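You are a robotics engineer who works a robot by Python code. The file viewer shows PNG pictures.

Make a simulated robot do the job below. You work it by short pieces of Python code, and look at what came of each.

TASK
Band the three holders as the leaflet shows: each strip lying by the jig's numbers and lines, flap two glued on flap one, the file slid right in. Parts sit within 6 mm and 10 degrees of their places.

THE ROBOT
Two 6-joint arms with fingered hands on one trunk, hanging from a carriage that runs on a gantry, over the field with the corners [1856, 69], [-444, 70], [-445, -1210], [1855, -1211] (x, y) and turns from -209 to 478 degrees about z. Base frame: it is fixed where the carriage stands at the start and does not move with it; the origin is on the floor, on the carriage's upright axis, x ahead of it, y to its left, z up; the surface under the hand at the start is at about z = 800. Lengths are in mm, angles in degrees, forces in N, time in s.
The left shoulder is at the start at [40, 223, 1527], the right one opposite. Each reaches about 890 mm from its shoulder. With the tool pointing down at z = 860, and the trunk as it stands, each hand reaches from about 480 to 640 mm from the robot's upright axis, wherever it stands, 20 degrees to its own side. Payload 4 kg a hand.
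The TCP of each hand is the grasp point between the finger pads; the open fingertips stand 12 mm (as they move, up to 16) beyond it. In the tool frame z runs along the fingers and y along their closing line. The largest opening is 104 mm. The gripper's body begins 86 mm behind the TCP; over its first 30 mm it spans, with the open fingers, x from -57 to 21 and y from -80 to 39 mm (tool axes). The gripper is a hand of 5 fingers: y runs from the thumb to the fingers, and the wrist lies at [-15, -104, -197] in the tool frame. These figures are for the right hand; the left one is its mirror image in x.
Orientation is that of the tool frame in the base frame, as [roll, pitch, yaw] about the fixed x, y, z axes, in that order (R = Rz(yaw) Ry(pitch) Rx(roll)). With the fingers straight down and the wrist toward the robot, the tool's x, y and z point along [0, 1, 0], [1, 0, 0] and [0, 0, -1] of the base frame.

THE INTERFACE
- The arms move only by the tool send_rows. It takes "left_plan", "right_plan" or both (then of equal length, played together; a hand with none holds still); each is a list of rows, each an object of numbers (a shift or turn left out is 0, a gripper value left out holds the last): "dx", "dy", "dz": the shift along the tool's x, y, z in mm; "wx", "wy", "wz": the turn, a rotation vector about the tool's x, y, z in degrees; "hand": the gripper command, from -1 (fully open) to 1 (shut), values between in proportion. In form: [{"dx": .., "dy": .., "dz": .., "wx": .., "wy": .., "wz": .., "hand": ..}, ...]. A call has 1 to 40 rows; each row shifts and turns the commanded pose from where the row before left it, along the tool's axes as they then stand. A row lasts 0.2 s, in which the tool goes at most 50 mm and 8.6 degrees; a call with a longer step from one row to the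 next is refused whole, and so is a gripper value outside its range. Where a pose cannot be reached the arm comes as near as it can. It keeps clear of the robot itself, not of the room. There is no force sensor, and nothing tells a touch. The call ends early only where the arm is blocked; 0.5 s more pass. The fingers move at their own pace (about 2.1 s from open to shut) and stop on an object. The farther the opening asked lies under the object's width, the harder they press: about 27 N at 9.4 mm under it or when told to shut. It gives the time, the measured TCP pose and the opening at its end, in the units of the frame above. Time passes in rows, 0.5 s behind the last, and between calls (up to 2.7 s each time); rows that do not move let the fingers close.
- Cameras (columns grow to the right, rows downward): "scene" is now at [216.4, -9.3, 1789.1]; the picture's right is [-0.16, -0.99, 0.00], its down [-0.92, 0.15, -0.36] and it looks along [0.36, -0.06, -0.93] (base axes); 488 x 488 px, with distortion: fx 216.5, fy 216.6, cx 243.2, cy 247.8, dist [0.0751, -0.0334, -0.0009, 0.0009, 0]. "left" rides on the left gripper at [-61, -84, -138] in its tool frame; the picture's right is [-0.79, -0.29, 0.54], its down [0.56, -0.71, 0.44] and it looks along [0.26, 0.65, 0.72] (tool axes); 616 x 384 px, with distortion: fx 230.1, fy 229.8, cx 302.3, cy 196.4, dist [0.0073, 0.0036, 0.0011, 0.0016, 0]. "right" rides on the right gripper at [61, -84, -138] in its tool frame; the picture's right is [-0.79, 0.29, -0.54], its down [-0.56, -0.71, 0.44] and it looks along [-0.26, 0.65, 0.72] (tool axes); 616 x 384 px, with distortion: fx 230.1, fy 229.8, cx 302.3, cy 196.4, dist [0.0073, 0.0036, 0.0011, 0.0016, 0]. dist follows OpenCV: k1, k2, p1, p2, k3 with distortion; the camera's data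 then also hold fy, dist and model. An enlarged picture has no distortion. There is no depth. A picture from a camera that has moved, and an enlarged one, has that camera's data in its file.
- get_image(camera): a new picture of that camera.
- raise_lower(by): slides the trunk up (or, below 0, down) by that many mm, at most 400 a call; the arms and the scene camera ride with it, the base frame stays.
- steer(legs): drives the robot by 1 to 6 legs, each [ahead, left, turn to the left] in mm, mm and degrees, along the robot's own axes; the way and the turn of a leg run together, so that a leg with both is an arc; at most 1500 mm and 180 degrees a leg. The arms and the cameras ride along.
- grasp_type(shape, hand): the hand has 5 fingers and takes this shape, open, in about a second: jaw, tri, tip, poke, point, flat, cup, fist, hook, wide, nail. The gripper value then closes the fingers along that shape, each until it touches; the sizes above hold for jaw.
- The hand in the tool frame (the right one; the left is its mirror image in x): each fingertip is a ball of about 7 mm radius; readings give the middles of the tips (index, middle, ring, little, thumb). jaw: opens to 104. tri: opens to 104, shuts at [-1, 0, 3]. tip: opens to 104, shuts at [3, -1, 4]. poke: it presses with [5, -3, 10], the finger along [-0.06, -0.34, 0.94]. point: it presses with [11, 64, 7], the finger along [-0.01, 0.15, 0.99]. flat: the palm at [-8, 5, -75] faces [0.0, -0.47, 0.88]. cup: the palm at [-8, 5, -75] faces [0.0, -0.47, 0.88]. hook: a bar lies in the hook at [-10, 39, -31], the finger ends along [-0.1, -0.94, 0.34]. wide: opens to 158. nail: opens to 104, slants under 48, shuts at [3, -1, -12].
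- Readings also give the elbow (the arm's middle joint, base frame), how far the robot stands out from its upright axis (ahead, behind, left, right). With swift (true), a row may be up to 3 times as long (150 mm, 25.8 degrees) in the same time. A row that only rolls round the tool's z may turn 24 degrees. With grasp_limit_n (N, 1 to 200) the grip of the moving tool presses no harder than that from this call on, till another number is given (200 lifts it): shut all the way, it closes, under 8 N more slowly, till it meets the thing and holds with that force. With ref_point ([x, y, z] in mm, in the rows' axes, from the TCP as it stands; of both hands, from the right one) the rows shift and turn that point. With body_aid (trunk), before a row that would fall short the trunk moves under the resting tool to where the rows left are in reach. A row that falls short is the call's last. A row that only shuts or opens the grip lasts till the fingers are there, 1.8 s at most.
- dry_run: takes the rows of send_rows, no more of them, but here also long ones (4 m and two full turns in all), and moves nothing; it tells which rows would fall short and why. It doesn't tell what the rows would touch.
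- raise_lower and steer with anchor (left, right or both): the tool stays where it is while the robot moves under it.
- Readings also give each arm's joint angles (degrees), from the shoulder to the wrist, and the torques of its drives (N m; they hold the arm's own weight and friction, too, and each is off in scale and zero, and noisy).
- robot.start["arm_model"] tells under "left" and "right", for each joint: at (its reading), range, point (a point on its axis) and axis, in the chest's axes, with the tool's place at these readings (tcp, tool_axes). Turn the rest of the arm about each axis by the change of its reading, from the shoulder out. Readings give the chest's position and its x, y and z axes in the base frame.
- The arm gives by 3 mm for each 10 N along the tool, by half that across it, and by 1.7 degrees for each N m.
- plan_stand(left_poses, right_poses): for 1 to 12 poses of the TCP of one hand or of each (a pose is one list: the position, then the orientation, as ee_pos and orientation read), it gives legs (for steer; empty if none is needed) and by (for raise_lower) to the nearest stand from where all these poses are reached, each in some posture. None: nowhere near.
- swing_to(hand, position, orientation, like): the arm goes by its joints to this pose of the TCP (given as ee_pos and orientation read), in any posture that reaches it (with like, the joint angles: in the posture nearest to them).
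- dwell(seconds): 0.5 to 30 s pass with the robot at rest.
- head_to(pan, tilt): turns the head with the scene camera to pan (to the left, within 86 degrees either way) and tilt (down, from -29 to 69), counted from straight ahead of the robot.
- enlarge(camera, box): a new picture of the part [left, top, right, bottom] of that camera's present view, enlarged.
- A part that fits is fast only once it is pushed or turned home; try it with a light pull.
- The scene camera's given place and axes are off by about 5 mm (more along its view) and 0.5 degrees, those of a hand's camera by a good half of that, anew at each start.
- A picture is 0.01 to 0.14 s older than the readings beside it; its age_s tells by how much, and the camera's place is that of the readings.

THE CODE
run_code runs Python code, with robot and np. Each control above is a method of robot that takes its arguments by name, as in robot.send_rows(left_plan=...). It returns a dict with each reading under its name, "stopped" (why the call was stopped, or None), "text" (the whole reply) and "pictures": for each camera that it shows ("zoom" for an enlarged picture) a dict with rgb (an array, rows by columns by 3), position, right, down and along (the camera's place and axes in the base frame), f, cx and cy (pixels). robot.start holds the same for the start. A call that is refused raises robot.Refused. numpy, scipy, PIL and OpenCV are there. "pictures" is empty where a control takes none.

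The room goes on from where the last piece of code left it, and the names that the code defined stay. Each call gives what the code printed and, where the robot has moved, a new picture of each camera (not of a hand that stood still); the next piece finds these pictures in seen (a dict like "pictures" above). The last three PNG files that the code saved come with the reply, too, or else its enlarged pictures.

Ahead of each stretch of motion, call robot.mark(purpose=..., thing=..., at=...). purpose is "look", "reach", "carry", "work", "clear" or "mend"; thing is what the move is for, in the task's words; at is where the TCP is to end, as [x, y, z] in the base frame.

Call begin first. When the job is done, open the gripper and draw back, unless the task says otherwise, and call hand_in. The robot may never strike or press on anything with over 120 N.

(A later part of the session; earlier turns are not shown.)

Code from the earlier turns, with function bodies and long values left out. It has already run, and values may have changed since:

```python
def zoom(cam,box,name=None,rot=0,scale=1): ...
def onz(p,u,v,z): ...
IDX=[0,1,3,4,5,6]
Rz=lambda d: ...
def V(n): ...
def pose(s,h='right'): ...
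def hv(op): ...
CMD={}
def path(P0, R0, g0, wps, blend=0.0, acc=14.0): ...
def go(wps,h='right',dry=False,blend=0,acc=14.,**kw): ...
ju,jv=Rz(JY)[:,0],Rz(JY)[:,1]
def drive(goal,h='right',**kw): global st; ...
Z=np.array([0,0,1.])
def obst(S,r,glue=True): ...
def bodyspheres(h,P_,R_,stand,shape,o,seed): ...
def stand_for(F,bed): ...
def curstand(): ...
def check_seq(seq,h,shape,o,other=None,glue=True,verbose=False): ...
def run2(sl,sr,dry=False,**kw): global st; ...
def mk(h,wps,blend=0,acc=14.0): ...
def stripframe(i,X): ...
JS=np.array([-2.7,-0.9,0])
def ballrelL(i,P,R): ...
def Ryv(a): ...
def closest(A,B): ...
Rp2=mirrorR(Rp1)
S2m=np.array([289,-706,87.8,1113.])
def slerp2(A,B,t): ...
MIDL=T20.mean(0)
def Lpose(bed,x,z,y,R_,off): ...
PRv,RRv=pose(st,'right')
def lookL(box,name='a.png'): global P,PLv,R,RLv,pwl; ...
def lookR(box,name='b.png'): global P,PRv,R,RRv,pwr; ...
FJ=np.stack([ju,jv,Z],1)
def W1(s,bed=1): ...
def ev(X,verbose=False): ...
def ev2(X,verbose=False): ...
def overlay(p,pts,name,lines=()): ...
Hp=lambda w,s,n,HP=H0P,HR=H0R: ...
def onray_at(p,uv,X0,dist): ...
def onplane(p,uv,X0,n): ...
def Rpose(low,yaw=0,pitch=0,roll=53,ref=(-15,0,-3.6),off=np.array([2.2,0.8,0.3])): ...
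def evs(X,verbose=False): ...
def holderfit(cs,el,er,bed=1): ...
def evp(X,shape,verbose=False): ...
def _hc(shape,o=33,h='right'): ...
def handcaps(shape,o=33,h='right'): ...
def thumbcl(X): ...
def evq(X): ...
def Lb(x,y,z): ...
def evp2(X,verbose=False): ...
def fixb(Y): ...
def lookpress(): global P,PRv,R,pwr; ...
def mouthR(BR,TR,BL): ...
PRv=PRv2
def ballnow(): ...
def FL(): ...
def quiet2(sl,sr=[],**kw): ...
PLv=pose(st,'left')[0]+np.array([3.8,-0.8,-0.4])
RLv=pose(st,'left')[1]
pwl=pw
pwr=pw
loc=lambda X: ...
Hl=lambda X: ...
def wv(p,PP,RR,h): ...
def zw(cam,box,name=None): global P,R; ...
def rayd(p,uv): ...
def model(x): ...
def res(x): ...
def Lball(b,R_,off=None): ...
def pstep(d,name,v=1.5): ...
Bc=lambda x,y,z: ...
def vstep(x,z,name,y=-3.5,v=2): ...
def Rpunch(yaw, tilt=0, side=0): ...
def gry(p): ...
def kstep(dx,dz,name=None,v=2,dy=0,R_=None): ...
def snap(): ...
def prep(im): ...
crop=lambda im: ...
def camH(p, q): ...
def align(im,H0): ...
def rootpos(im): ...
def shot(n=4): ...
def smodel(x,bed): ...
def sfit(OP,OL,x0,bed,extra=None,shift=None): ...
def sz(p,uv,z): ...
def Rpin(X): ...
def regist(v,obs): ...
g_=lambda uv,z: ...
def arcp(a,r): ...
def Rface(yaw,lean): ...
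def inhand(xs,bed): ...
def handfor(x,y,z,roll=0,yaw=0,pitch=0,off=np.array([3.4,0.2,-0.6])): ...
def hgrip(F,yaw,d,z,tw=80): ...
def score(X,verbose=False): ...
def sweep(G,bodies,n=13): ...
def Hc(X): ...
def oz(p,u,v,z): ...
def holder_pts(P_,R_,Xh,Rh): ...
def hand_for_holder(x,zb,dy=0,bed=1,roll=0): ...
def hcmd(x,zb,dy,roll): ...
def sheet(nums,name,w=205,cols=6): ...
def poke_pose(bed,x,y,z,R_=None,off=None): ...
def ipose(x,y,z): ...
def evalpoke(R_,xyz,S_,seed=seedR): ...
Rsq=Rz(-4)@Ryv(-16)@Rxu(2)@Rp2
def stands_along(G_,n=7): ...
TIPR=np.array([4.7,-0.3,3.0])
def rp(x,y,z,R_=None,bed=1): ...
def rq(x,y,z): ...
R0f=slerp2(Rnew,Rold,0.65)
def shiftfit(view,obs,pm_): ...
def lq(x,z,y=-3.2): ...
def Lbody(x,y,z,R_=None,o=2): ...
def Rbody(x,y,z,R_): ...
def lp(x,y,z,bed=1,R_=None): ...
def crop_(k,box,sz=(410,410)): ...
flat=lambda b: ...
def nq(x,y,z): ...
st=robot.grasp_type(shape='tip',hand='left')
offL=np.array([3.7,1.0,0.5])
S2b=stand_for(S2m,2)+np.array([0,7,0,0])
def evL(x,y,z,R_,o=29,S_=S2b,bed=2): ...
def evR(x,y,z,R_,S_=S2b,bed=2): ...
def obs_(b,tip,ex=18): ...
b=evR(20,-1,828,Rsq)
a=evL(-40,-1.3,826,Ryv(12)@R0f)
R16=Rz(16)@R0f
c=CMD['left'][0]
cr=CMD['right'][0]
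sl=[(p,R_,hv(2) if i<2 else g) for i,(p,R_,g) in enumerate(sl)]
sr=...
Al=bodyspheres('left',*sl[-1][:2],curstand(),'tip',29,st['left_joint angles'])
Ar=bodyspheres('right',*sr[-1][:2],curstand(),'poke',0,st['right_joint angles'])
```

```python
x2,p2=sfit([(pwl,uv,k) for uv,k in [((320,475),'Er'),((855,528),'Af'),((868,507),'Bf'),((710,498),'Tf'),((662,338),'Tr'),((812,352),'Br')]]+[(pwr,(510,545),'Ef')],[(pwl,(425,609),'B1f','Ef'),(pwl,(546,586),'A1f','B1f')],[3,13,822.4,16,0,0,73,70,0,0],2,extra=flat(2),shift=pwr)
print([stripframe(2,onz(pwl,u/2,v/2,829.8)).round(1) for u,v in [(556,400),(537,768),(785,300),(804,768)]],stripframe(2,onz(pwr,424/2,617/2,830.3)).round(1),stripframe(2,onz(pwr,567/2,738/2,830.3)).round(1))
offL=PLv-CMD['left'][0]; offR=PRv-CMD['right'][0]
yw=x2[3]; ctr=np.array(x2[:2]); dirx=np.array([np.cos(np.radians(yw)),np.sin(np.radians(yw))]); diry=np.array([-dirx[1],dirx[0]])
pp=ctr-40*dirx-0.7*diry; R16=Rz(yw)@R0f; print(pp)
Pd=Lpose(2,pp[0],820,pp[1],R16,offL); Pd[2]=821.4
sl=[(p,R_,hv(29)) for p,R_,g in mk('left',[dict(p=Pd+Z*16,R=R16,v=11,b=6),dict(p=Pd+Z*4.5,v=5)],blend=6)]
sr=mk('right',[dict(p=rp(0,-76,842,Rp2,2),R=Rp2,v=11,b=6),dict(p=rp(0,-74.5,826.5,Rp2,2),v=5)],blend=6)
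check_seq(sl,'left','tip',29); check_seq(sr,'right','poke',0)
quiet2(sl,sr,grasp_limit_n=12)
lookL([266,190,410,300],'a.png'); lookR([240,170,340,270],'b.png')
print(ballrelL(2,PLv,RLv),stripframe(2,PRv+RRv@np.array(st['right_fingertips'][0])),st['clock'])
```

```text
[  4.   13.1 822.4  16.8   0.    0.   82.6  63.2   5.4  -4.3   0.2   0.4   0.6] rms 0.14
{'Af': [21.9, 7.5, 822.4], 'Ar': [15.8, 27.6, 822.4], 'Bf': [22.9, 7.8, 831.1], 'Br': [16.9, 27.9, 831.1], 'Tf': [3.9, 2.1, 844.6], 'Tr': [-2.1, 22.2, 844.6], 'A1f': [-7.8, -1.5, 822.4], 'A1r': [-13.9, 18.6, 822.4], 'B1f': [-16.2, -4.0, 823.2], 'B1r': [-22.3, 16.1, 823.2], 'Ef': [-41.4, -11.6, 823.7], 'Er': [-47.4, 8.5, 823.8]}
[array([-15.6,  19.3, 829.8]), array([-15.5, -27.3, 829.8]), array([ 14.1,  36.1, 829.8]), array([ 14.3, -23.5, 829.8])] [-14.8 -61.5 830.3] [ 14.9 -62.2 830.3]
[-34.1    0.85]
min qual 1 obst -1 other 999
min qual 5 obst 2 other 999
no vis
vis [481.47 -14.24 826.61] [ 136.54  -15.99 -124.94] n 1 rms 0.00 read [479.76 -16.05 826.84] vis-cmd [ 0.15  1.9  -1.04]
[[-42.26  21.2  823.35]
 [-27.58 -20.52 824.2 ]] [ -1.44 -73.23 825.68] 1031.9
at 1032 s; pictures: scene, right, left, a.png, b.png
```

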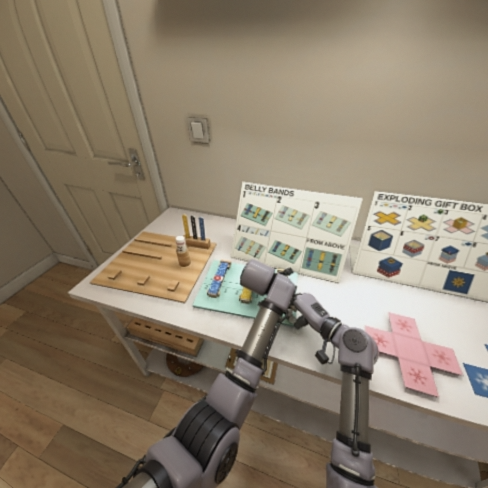

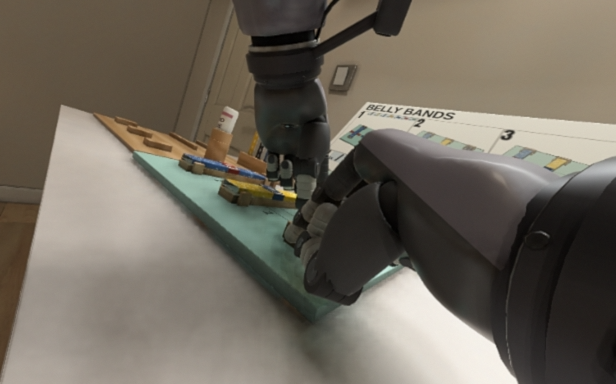

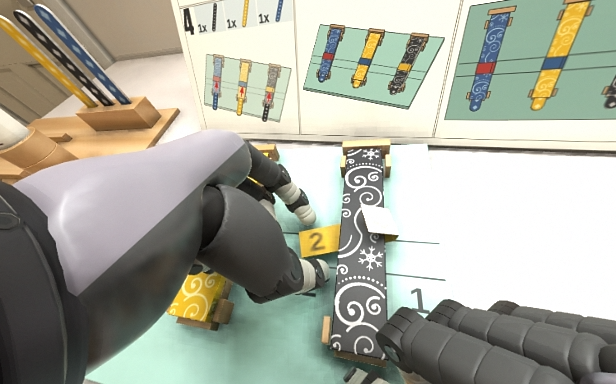

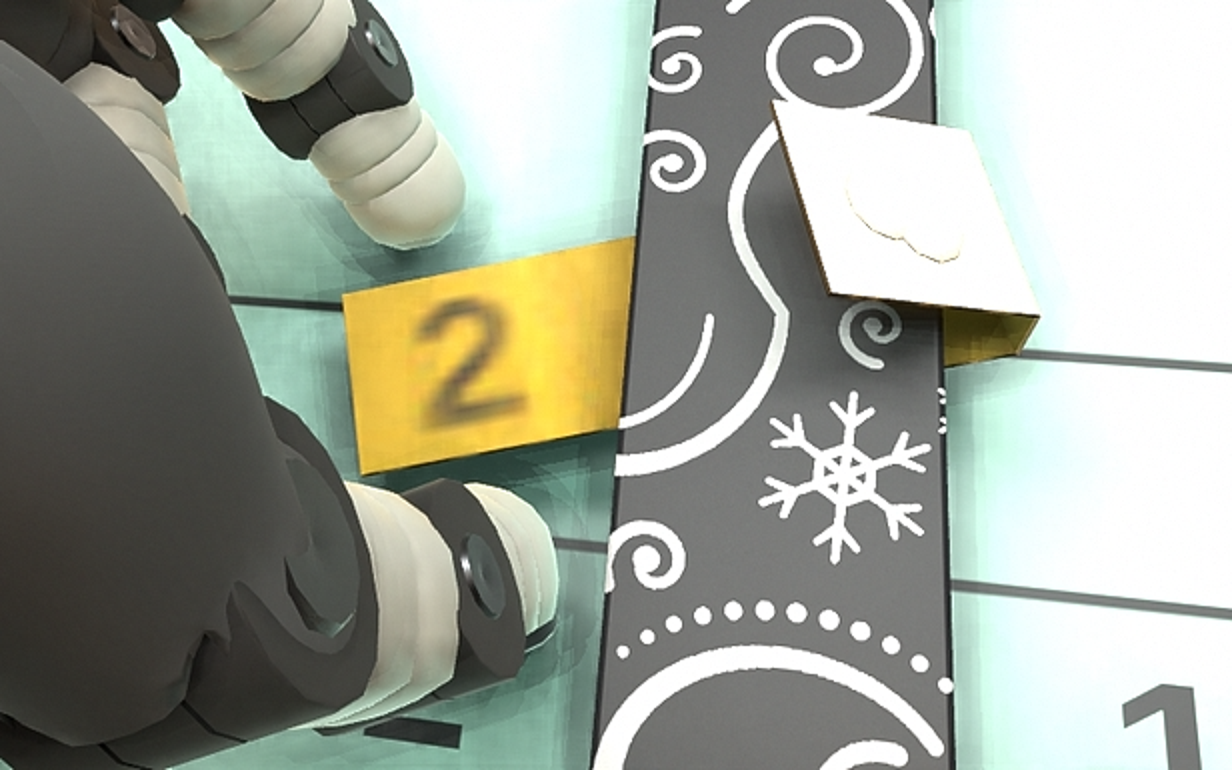

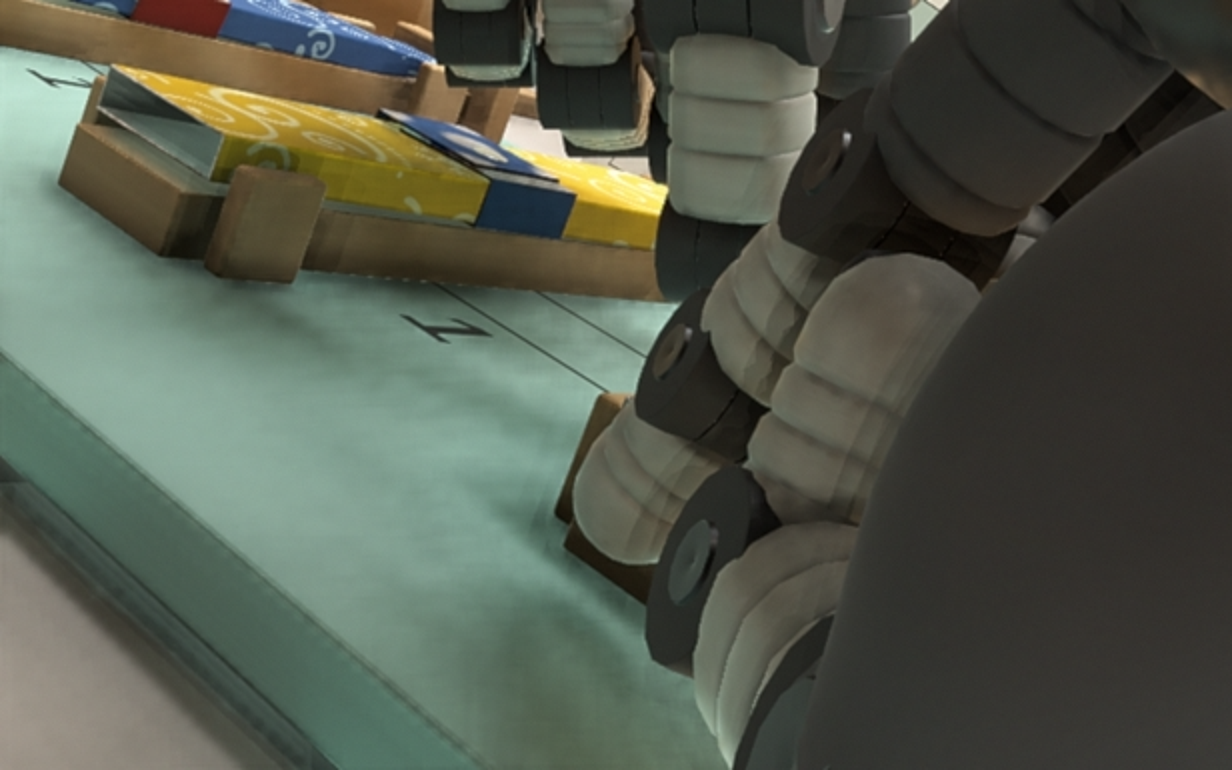

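```python
obs=[((361,474),'Ef'),((342,295),'Er'),((1019,354),'Af'),((1039,316),'Bf'),((831,293),'Tf'),((773,101),'Tr'),((967,130),'Br')]
x3,p3=sfit([(pwl,uv_,k) for uv_,k in obs],[],[3.5,13,822.4,16.3,0,0,78,67,0,0],2,extra=lambda p:flat(2)(p)+list(stripframe(2,(p['Af']+p['A1r'])/2)[:2]-np.array([3.5,13.1])),shift=pwl)
b_=ballrelL(2,PLv+x3[10:13],RLv); print(b_)
yw=x3[3]; dirx=np.array([np.cos(np.radians(yw)),np.sin(np.radians(yw))]); diry=np.array([-dirx[1],dirx[0]])
e=b_.mean(0)[:2]-x3[:2]; print('s',e@dirx,'w',e@diry,st['left_ee_pos'],CMD['left'][0])
dw=-0.7-e@diry
c=CMD['left'][0]+ju*dw*diry[0]+jv*dw*diry[1]; c[2]=823.0
robot.mark(purpose='mend',thing='yellow strip',at=[float(v) for v in Lpose(2,-41,821,-2,R0f,offL).round()])
sl=[(p,R_,hv(26)) for p,R_,g in mk('left',[dict(p=c,v=2)])]+[(c,R16,hv(13))]*5
quiet2(sl,mk('right',[dict(p=CMD['right'][0]+jv*1.5+Z*0.8+ju*0.7,v=1)]),grasp_limit_n=3)
print(st['left_ee_pos'],st['left_opening'],st['left_fingertips'][0],st['left_fingertips'][4],st['clock'])
z_=zoom('left',[266,190,410,300],'a.png',scale=2)
```

```text
[  3.5  13.1 822.4  16.7  -0.   -0.   82.   63.6   2.    0.    0.2   0.8  -0.7] rms 0.05
{'Af': [21.4, 7.5, 822.4], 'Ar': [15.3, 27.6, 822.4], 'Bf': [22.5, 7.8, 831.1], 'Br': [16.5, 27.9, 831.1], 'Tf': [3.5, 2.2, 844.7], 'Tr': [-2.5, 22.3, 844.7], 'A1f': [-8.3, -1.4, 822.4], 'A1r': [-14.4, 18.7, 822.4], 'B1f': [-16.8, -3.9, 822.7], 'B1r': [-22.8, 16.2, 822.7], 'Ef': [-42.0, -11.5, 823.6], 'Er': [-48.0, 8.7, 823.6]}
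[[-41.96  22.01 822.68]
 [-27.28 -19.71 823.54]]
s -39.94484093671108 w -0.5224220191730787 [427.8, 50.9, 826.0] [429.62  50.4  825.9 ]
[430.3, 51.6, 823.4] 12.1 [-6.0, 9.7, 2.9] [-0.6, -10.9, 1.9] 1034.5
at 1035 s; pictures: scene, left, a.png
```

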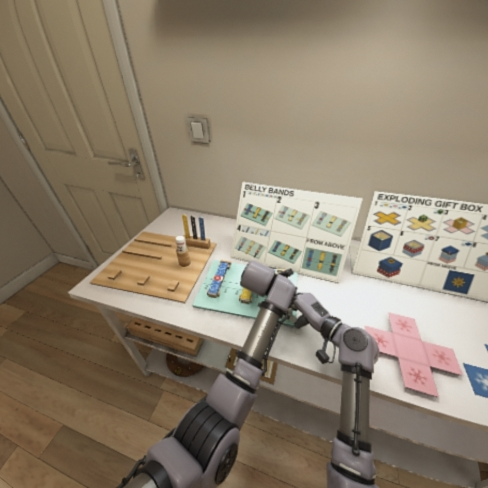

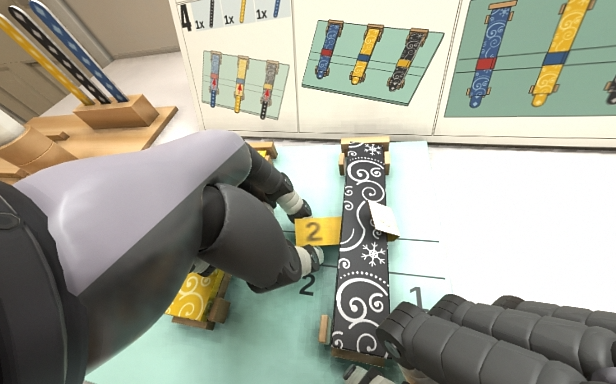

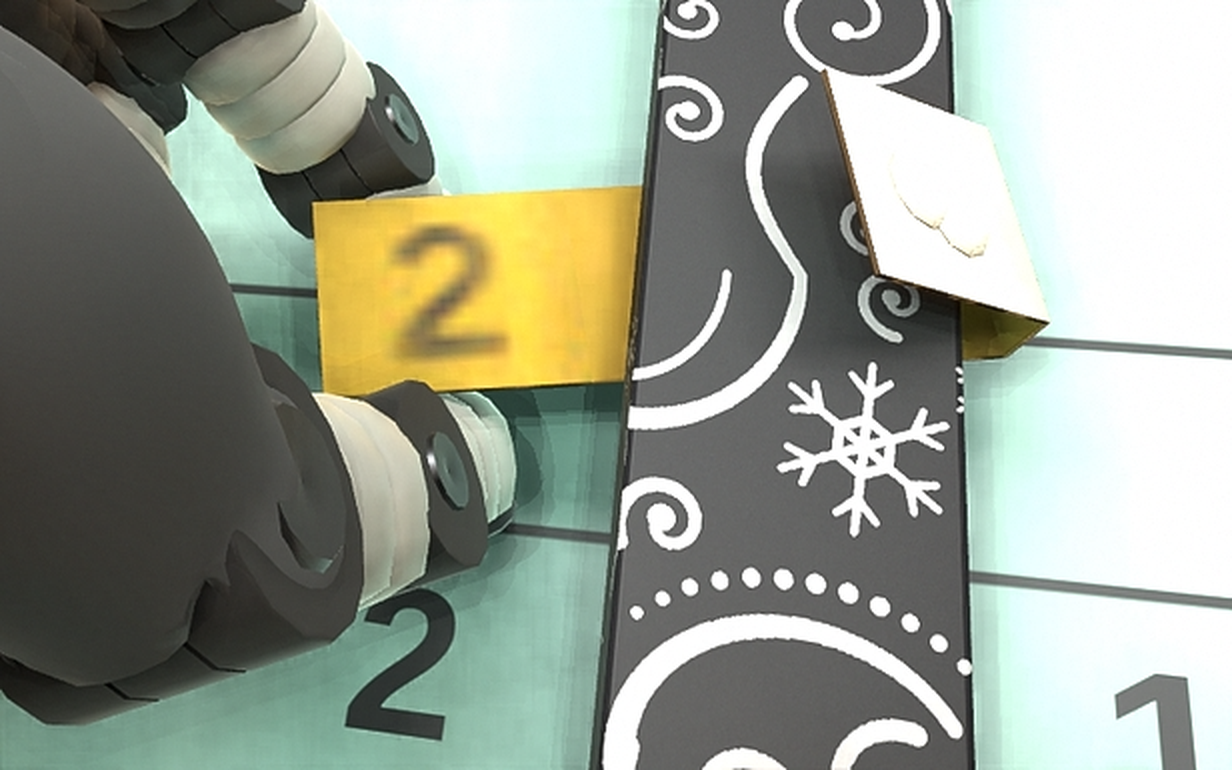

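```python
c=CMD['left'][0]; offL=np.array([3.4,1.0,0.2])
robot.mark(purpose='mend',thing='yellow strip',at=[float(v) for v in lp(5,22,840,2).round()])
s1=[(c,R16,hv(20)),(c,R16,hv(28)),(c,R16,hv(28))]
s2=path(c,R16,hv(28),[dict(p=c+Z*16,v=7,b=6),dict(p=lp(-30,30,849,2),R=Rz(5)@R0f,g=hv(10),v=11,b=10),dict(p=lp(6,48,846,2),R=R0f,g=hv(2),v=11,b=6),dict(p=lp(7,43,841,2),v=4)],6)
check_seq(s2,'left','tip',20)
quiet2(s1+s2,[],grasp_limit_n=8)
print(st['left_opening'],st['clock'])
lookL([270,220,410,345],'a.png'); print(ballrelL(2,PLv,RLv)); z_=zoom('scene',[255,262,305,312],'c.png',scale=1.5)
```

```text
min qual -5 obst -3 other 999
3.5 1038.7
vis [470.2   97.42 842.92] [-176.44   20.43 -162.05] n 2 rms 0.01 read [465.72  98.87 842.17] vis-cmd [ 2.65 -0.3   0.19]
[[  8.27  49.97 841.17]
 [  6.42  33.33 840.52]]
at 1039 s; pictures: scene, left, a.png, c.png
```

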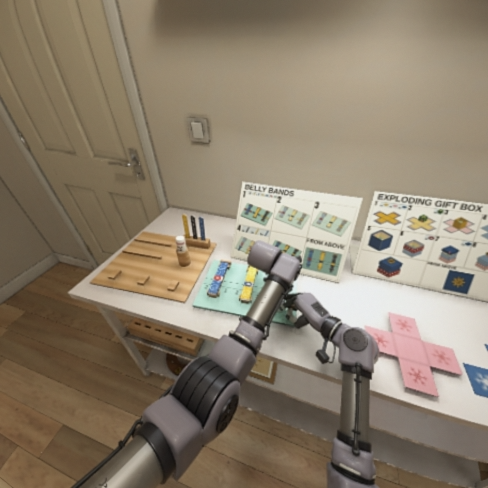

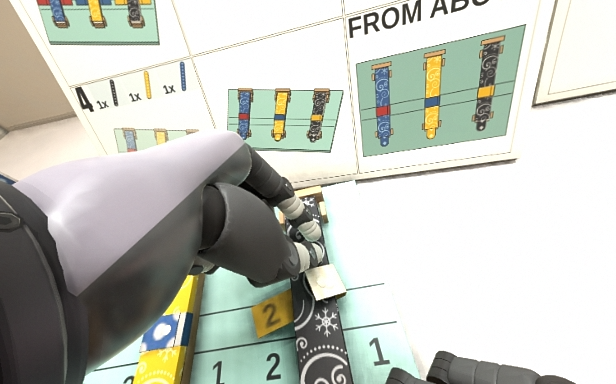

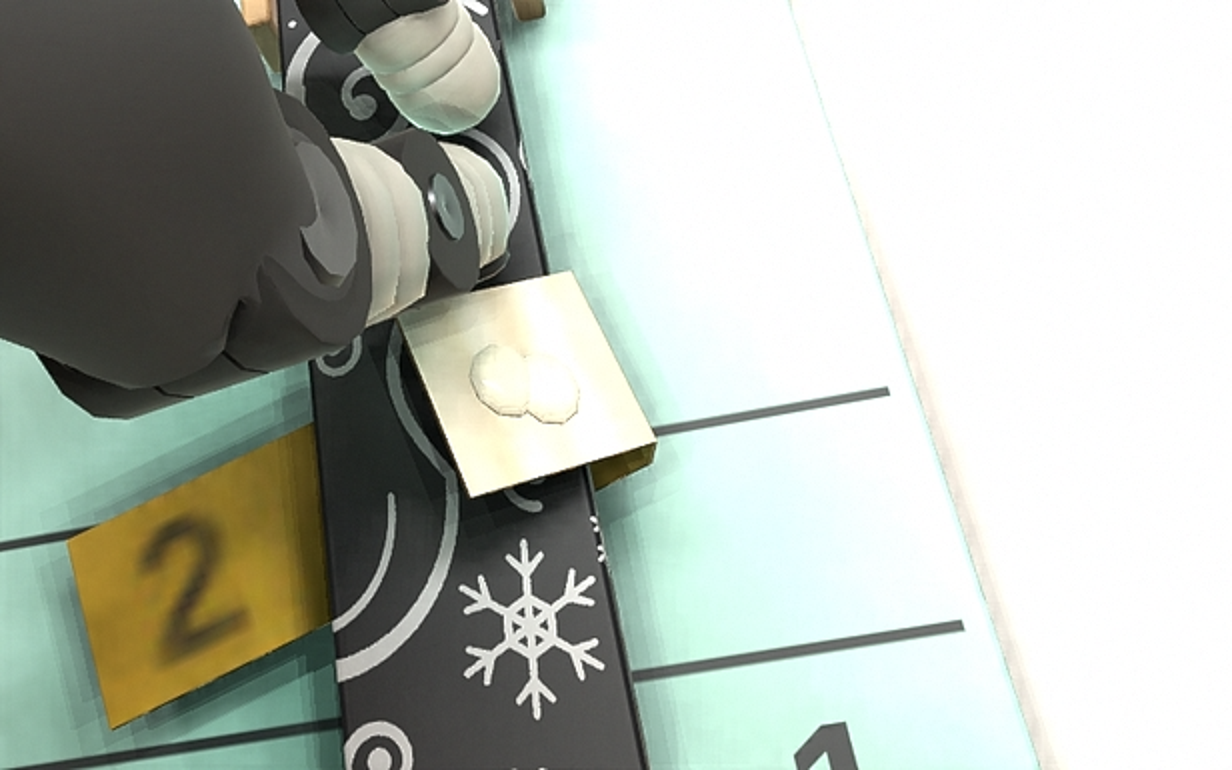

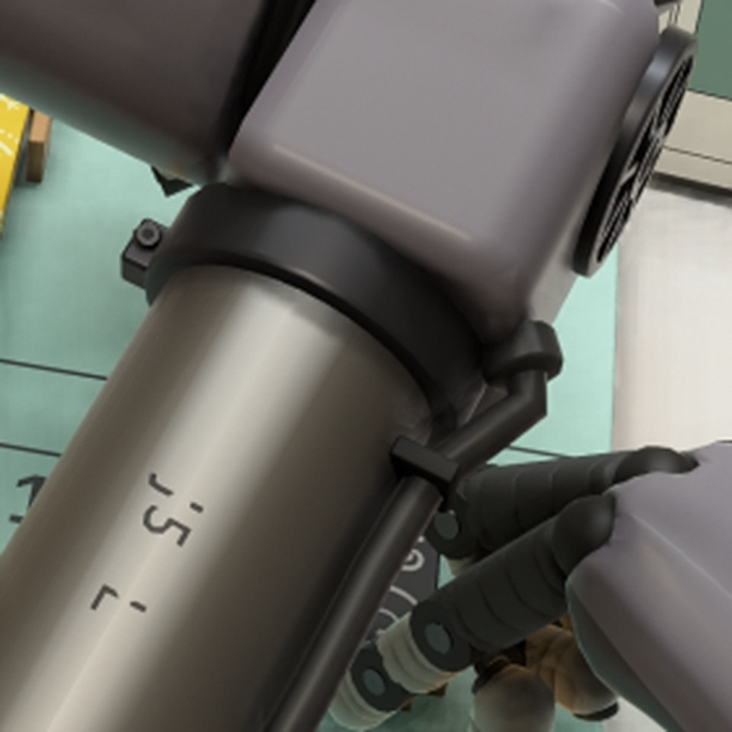

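```python
def fit2(obs,x0,OL=[]):
    return sfit([(pwl,uv_,k) for uv_,k in obs],[(pwl,)+o for o in OL],x0,2,extra=flat(2))
x3,p3=fit2([((113,730),'Ef'),((68,541),'Er'),((470,496),'Tf'),((400,318),'Tr'),((657,442),'Bf'),((571,271),'Br'),((652,464),'Af')],[3.5,13,822.4,16.3,0,0,80,65,2,0])
c=CMD['left'][0]
quiet2([(p,R_,hv(2)) for p,R_,g in mk('left',[dict(p=c-jv*11+ju*0.5,v=2)])],[],grasp_limit_n=6)
lookL([270,220,410,345],'a.png'); print(ballrelL(2,PLv,RLv),st['clock'])
```

```text
[  4.5  12.  822.4  15.9  -0.1  -0.   80.3  66.7   4.6   0.1   0.    0.    0. ] rms 0.17
{'Af': [22.3, 6.2, 822.4], 'Ar': [16.5, 26.4, 822.4], 'Bf': [23.7, 6.6, 831.1], 'Br': [18.0, 26.8, 831.0], 'Tf': [4.4, 1.1, 844.2], 'Tr': [-1.4, 21.3, 844.1], 'A1f': [-7.5, -2.3, 822.4], 'A1r': [-13.3, 17.9, 822.4], 'B1f': [-16.0, -4.7, 823.1], 'B1r': [-21.7, 15.5, 823.1], 'Ef': [-41.2, -11.9, 825.3], 'Er': [-46.9, 8.3, 825.3]}
vis [471.83  89.2  841.95] [-176.41   20.42 -162.11] n 3 rms 0.03 read [467.82  88.66 841.51] vis-cmd [ 2.75  2.38 -0.78]
[[  9.13  41.63 840.19]
 [  7.25  24.98 839.55]] 1040.1
at 1040 s; pictures: scene, left, a.png
```

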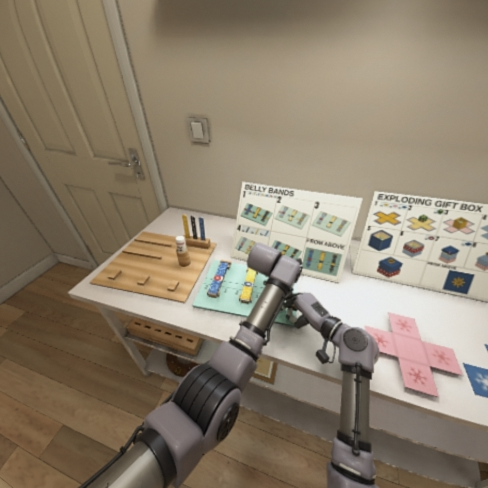

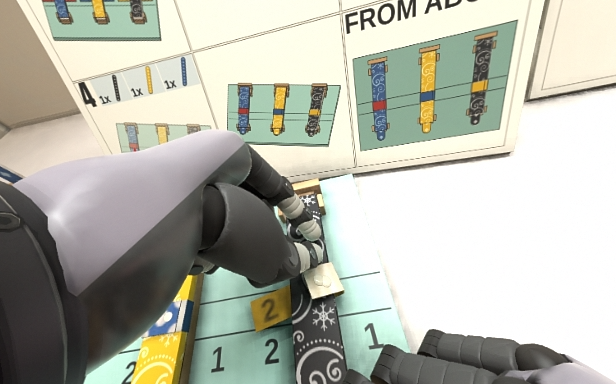

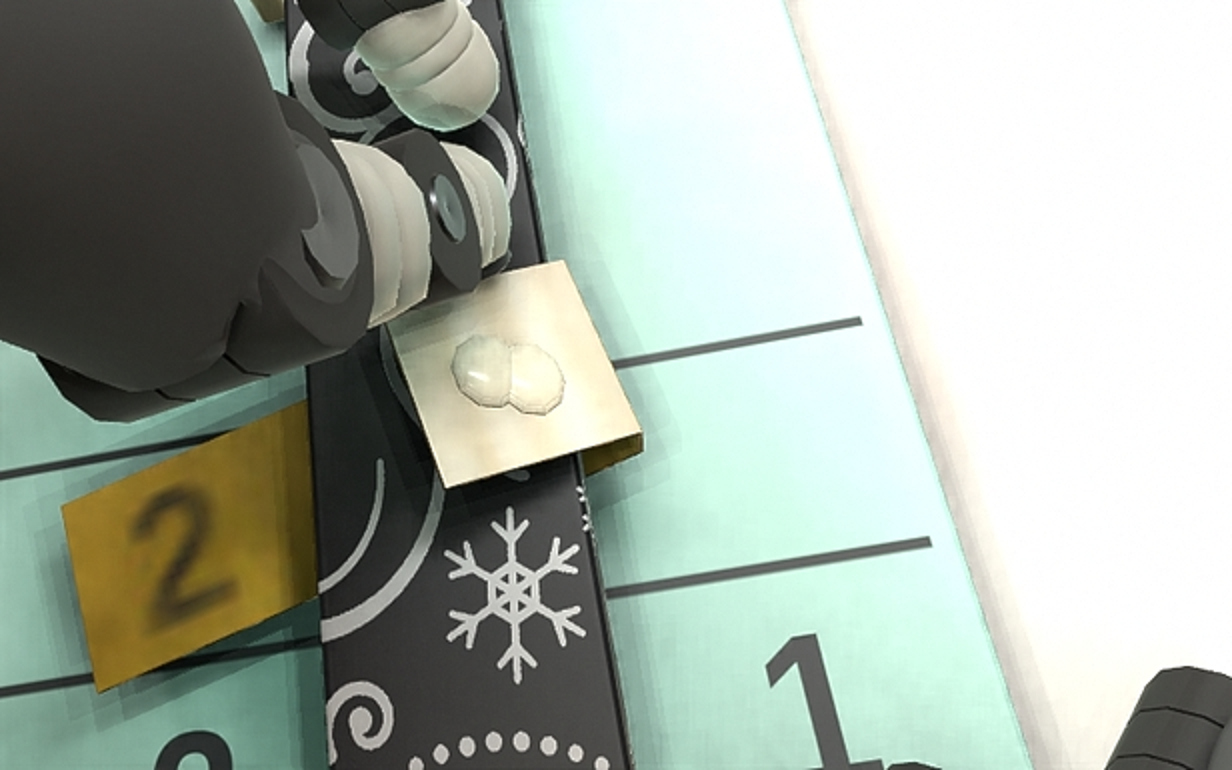

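View /tmp/a.png

```text
The path /tmp/a.png does not exist. Please provide a valid path.
```

```python
import inspect
import os
print(os.getcwd())
from PIL import Image
im=Image.open('a.png'); im.save('a.png'); print(im.size)
```

```text
/workdir/runs/start0
(1232, 770)
at 1040 s; pictures: a.png
```

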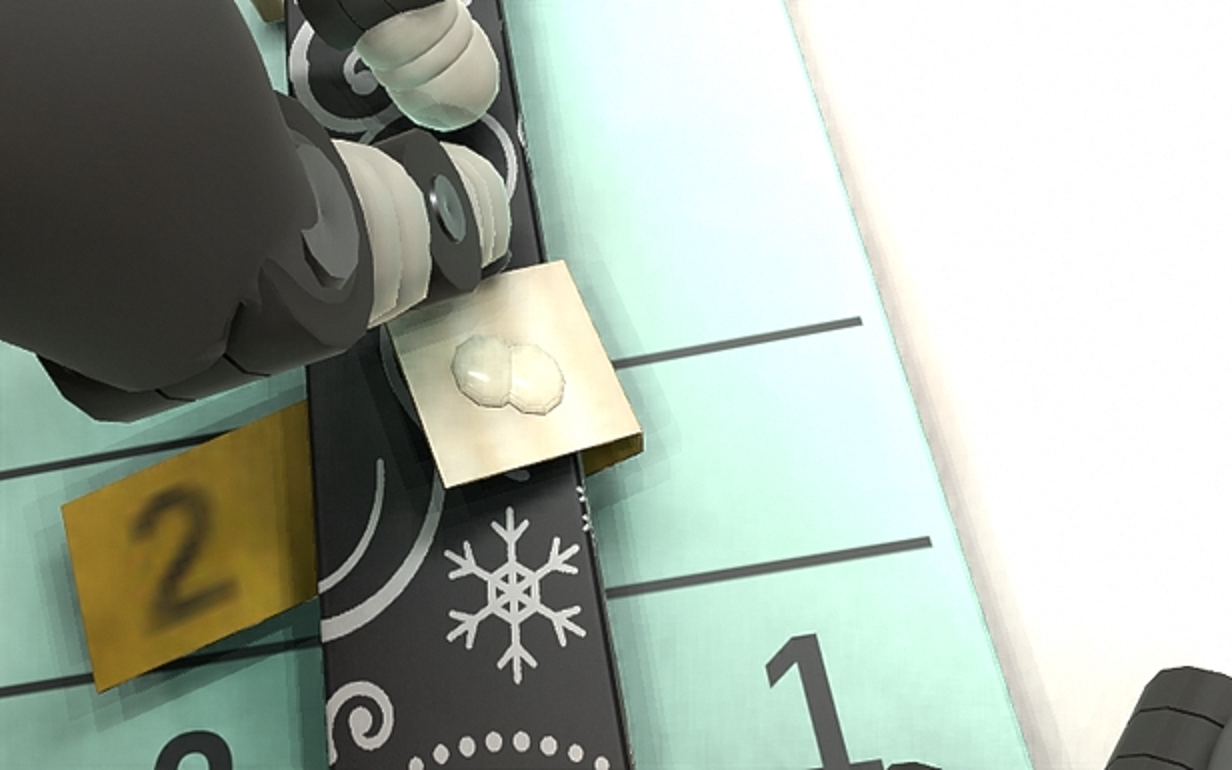

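```python
x0=[4.5,5,822.4,16,0,0,80,67,5,0]
xs,ps=fit2([((99,692),'Ef'),((61,507),'Er'),((448,488),'Tf'),((642,432),'Bf'),((563,260),'Br'),((641,452),'Af')],x0)
print(ballrelL(2,PLv,RLv).round(1))
print(CMD['left'][0],pose(st,'left')[0],PLv)
```

```text
[  4.7   5.6 822.4  13.6  -0.   -0.   84.6  65.6   3.7  -0.    0.    0.    0. ] rms 0.06
{'Af': [22.2, -0.9, 822.4], 'Ar': [17.3, 19.5, 822.4], 'Bf': [23.0, -0.7, 831.2], 'Br': [18.1, 19.7, 831.2], 'Tf': [2.8, -5.6, 843.1], 'Tr': [-2.2, 14.8, 843.1], 'A1f': [-7.9, -8.2, 822.4], 'A1r': [-12.9, 12.2, 822.4], 'B1f': [-16.5, -10.3, 823.0], 'B1r': [-21.4, 10.1, 823.0], 'Ef': [-42.0, -16.5, 824.6], 'Er': [-46.9, 3.9, 824.6]}
[[  9.1  41.6 840.2]
 [  7.3  25.  839.6]]
[469.09  86.82 842.73] [466.9  88.  842.4] [471.83  89.2  841.95]
at 1040 s; pictures: none, as the robot has not moved
```

```python
c=CMD['left'][0].copy()
tgt=c+ju*1.5-jv*9.0
robot.mark(purpose='mend',thing='yellow strip back between the lines',at=tgt.round(1).tolist())
go([dict(p=tgt,v=3)],h='left')
lookL([150,60,616,384] if False else [0,0,616,384]) if False else None
```

```text
stopped: None | t 1041.2 | pos [470.3, 80.1, 843.7] ori [-176.7, 20.6, -162.1] open 3.6 tip
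   q [56.8, -17.8, 0.0, 50.3, -12.9, -69.5, 38.2] chest [505.6, -676.9, 1112.8] tips [[-5.8, 7.1, 3.6], [10.8, -3.7, -46.6], [25.8, -6.8, -55.1], [41.1, -10.1, -62.9], [-0.5, -8.8, 3.3]]
   rows 4 meas-cmd [-1.13  2.09  0.97] rot [ 0.32  0.25 -0.03]
at 1041 s; pictures: scene, left
```

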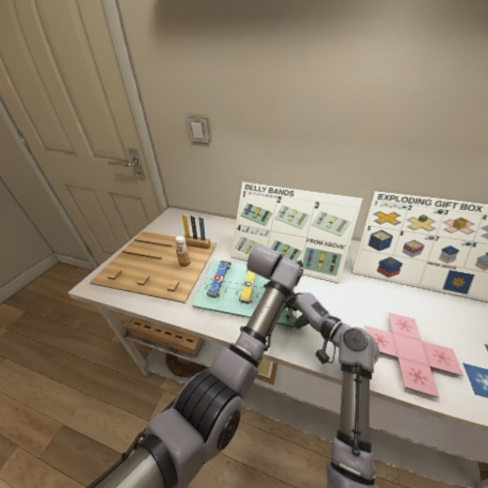

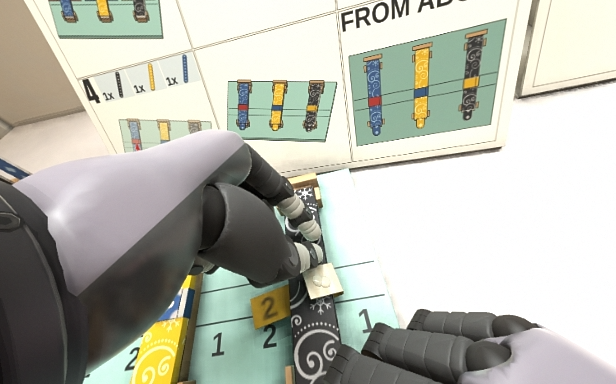

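```python
lookL([240,230,400,330])
print(ballrelL(2,PLv,RLv).round(1))
```

```text
vis [473.94  80.27 842.73] [-176.37   20.48 -162.01] n 3 rms 0.03 read [470.52  80.74 843.17] vis-cmd [ 2.51  2.26 -0.01]
[[ 10.4  32.5 841. ]
 [  8.5  15.9 840.3]]
at 1041 s; pictures: a.png
```

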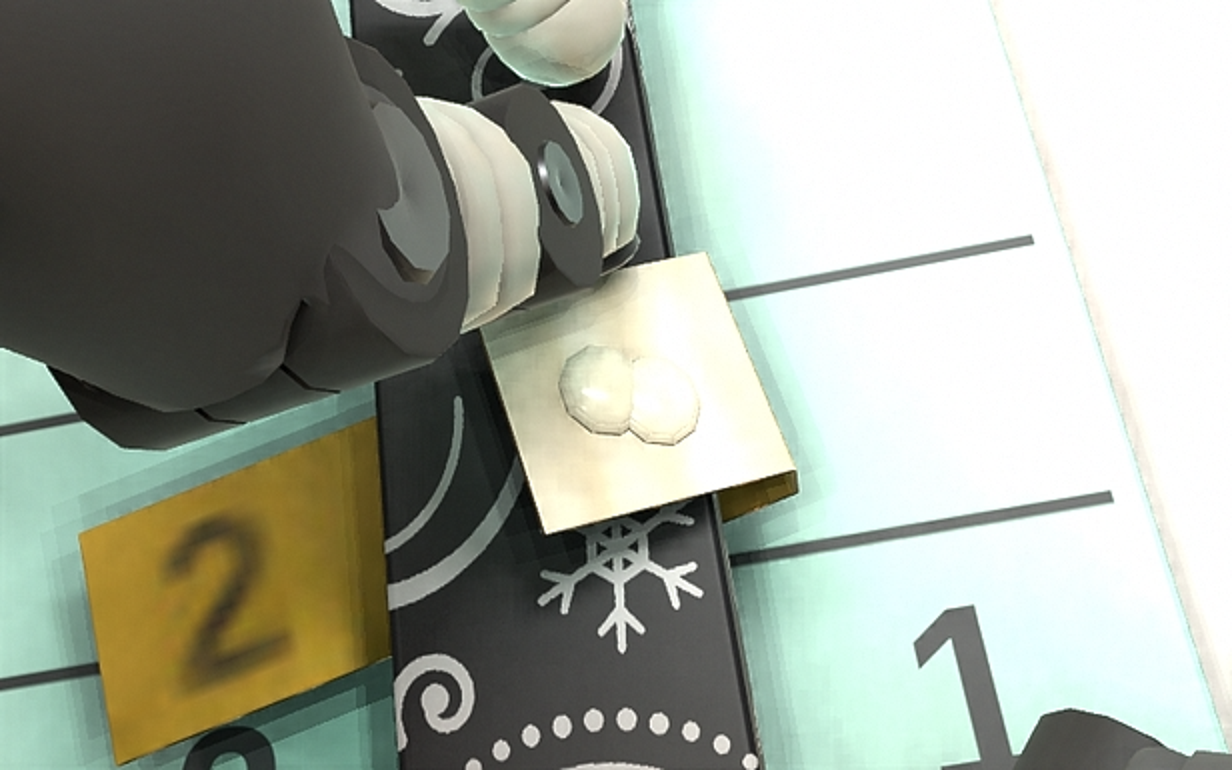

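```python
xs,ps=fit2([((117,765),'Ef'),((79,535),'Er'),((546,533),'Tf'),((796,470),'Bf'),((706,253),'Br'),((797,494),'Af')],xs[:10])
for uv in [(1032,240),(728,295),(1111,496),(730,561),(0,431),(0,684)]:
    print(uv,stripframe(2,onz(pwl,uv[0]/2,uv[1]/2,813)).round(1))
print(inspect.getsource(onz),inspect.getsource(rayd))
print(offR, stripframe(2,CMD['right'][0]+CMD['right'][1]@TIPR+offR).round(1))
print(Rsq.round(2),Rp2.round(2))
```

```text
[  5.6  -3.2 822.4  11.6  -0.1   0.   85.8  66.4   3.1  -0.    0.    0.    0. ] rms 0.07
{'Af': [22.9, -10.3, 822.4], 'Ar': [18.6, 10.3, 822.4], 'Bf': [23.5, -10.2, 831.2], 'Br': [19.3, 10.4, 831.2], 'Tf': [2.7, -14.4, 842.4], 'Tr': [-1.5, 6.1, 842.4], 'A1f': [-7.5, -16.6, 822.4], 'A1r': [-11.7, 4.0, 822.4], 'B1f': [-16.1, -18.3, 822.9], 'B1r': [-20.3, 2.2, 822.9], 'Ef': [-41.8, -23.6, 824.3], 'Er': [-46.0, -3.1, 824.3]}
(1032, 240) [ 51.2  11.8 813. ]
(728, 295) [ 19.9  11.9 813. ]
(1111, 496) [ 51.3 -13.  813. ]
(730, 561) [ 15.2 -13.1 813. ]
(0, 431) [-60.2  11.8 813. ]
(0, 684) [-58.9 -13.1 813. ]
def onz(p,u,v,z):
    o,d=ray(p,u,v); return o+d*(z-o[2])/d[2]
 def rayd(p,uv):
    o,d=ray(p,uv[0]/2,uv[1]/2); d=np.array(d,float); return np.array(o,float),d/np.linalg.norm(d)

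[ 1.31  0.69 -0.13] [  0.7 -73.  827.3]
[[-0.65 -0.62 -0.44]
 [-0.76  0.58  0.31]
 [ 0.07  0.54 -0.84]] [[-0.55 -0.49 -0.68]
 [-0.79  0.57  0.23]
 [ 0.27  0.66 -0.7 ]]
at 1041 s; pictures: none, as the robot has not moved
```

```python
cL=CMD['left'][0].copy()
wl=[dict(p=cL+jv*3+Z*3,v=6),dict(p=cL+jv*4+Z*15-ju*8,v=12,b=4),dict(p=Lpose(2,-40,856,0,R0f,offL),g=hv(29),v=16,b=5),dict(p=Lpose(2,-40,846,0,R0f,offL),v=10)]
wr=[dict(p=rp(3,-77,833,Rp2,2),v=8,b=3),dict(p=rp(30,-66,842,slerp2(Rp2,Rsq,0.4),2),R=slerp2(Rp2,Rsq,0.4),v=22,b=12),dict(p=rp(36,-8,832,Rsq,2),R=Rsq,v=22,b=6),dict(p=rp(31,0,827,Rsq,2),v=8,b=2),dict(p=rp(19.9,0,828.3,Rsq,2),v=2.5)]
sl=mk('left',wl); sr=mk('right',wr); print(len(sl),len(sr))
SS=curstand()
n=max(len(sl),len(sr))
qL=np.array(st['left_joint angles']);qR=np.array(st['right_joint angles'])
for k in range(n):
    a=sl[min(k,len(sl)-1)]; b=sr[min(k,len(sr)-1)]
    A=bodyspheres('left',a[0],a[1],SS,'tip',(1-a[2])*52,qL); B=bodyspheres('right',b[0],b[1],SS,'poke',0,qR); qL=A[2];qR=B[2]
    print(k,closest(A,B)[0],round(A[3]),round(B[3]),qL[IDX].round(),qR[IDX].round(),obst(A[0][None],A[1]).min().round(),obst(B[0][None],B[1]).min().round())
run2(sl,sr,dry=True)
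```

```text
7 12
0 41.7 5 6 [ 58. -18.  49. -12. -69.  38.] [ 34. -13.  80.  55. -65. -42.] 4.0 4.0
1 51.3 6 8 [ 58. -17.  50. -12. -71.  38.] [ 35. -12.  80.  52. -66. -41.] 13.0 1.0
2 57.2 10 10 [ 56. -17.  54. -11. -73.  37.] [ 38. -12.  79.  48. -67. -41.] 15.0 3.0
3 52.4 11 11 [ 54. -16.  59. -11. -75.  35.] [ 41. -12.  73.  45. -65. -43.] 15.0 3.0
4 54.9 11 13 [ 52. -16.  63. -10. -78.  34.] [ 45. -13.  67.  43. -63. -45.] 19.0 4.0
5 63.1 11 14 [ 51. -15.  66. -10. -79.  33.] [ 48. -13.  62.  42. -61. -47.] 22.0 -1.0
6 61.0 11 14 [ 50. -15.  66. -10. -78.  33.] [ 49. -13.  59.  42. -60. -48.] 15.0 -4.0
7 59.2 11 14 [ 50. -15.  66. -10. -78.  33.] [ 49. -13.  58.  42. -59. -48.] 15.0 -5.0
8 56.9 11 14 [ 50. -15.  66. -10. -78.  33.] [ 49. -13.  58.  42. -59. -48.] 15.0 -5.0
9 54.7 11 13 [ 50. -15.  66. -10. -78.  33.] [ 49. -14.  58.  42. -59. -48.] 15.0 -6.0
10 52.4 11 13 [ 50. -15.  66. -10. -78.  33.] [ 49. -14.  58.  41. -59. -48.] 15.0 -8.0
11 50.0 11 12 [ 50. -15.  66. -10. -78.  33.] [ 49. -14.  58.  41. -59. -48.] 15.0 -8.0
every row is in reach
at 1041 s; pictures: scene
```

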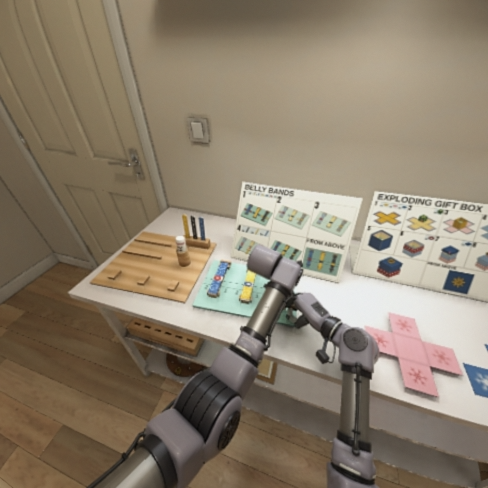

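```python
robot.mark(purpose='mend',thing='square the yellow strip against the black holder',at=sr[-1][0].round(1).tolist())
run2(sl,sr)
lookL([240,230,440,355]); lookR([200,200,440,350])
print(ballrelL(2,PLv,RLv).round(1), stripframe(2,PRv+RRv@TIPR).round(1))
```

```text
left [422.3, 52.6, 848.7] meas-cmd [-0.8  1.9  1.3] open 29.4 tq [21.65, -3.4, -0.12, 7.46, -0.76, 0.73, -0.07]
right [494.2, 61.6, 830.3] meas-cmd [ 0.4  2.1 -0.5] open 0.0 tq [19.0, -5.47, 0.29, 6.28, 0.37, 0.45, 0.16]
vis [425.51  51.52 847.1 ] [-176.48   20.31 -162.04] n 3 rms 0.05 read [420.49  51.62 847.01] vis-cmd [ 2.36  0.85 -0.32]
vis [495.84  61.71 828.94] [ 147.35   -4.35 -130.65] n 3 rms 0.05 read [492.52  61.87 829.49] vis-cmd [ 2.04  2.17 -1.86]
[[-41.6  21.6 845.6]
 [-40.8 -21.1 845.4]] [ 20.7   1.4 826.6]
at 1044 s; pictures: scene, right, left, a.png, b.png
```

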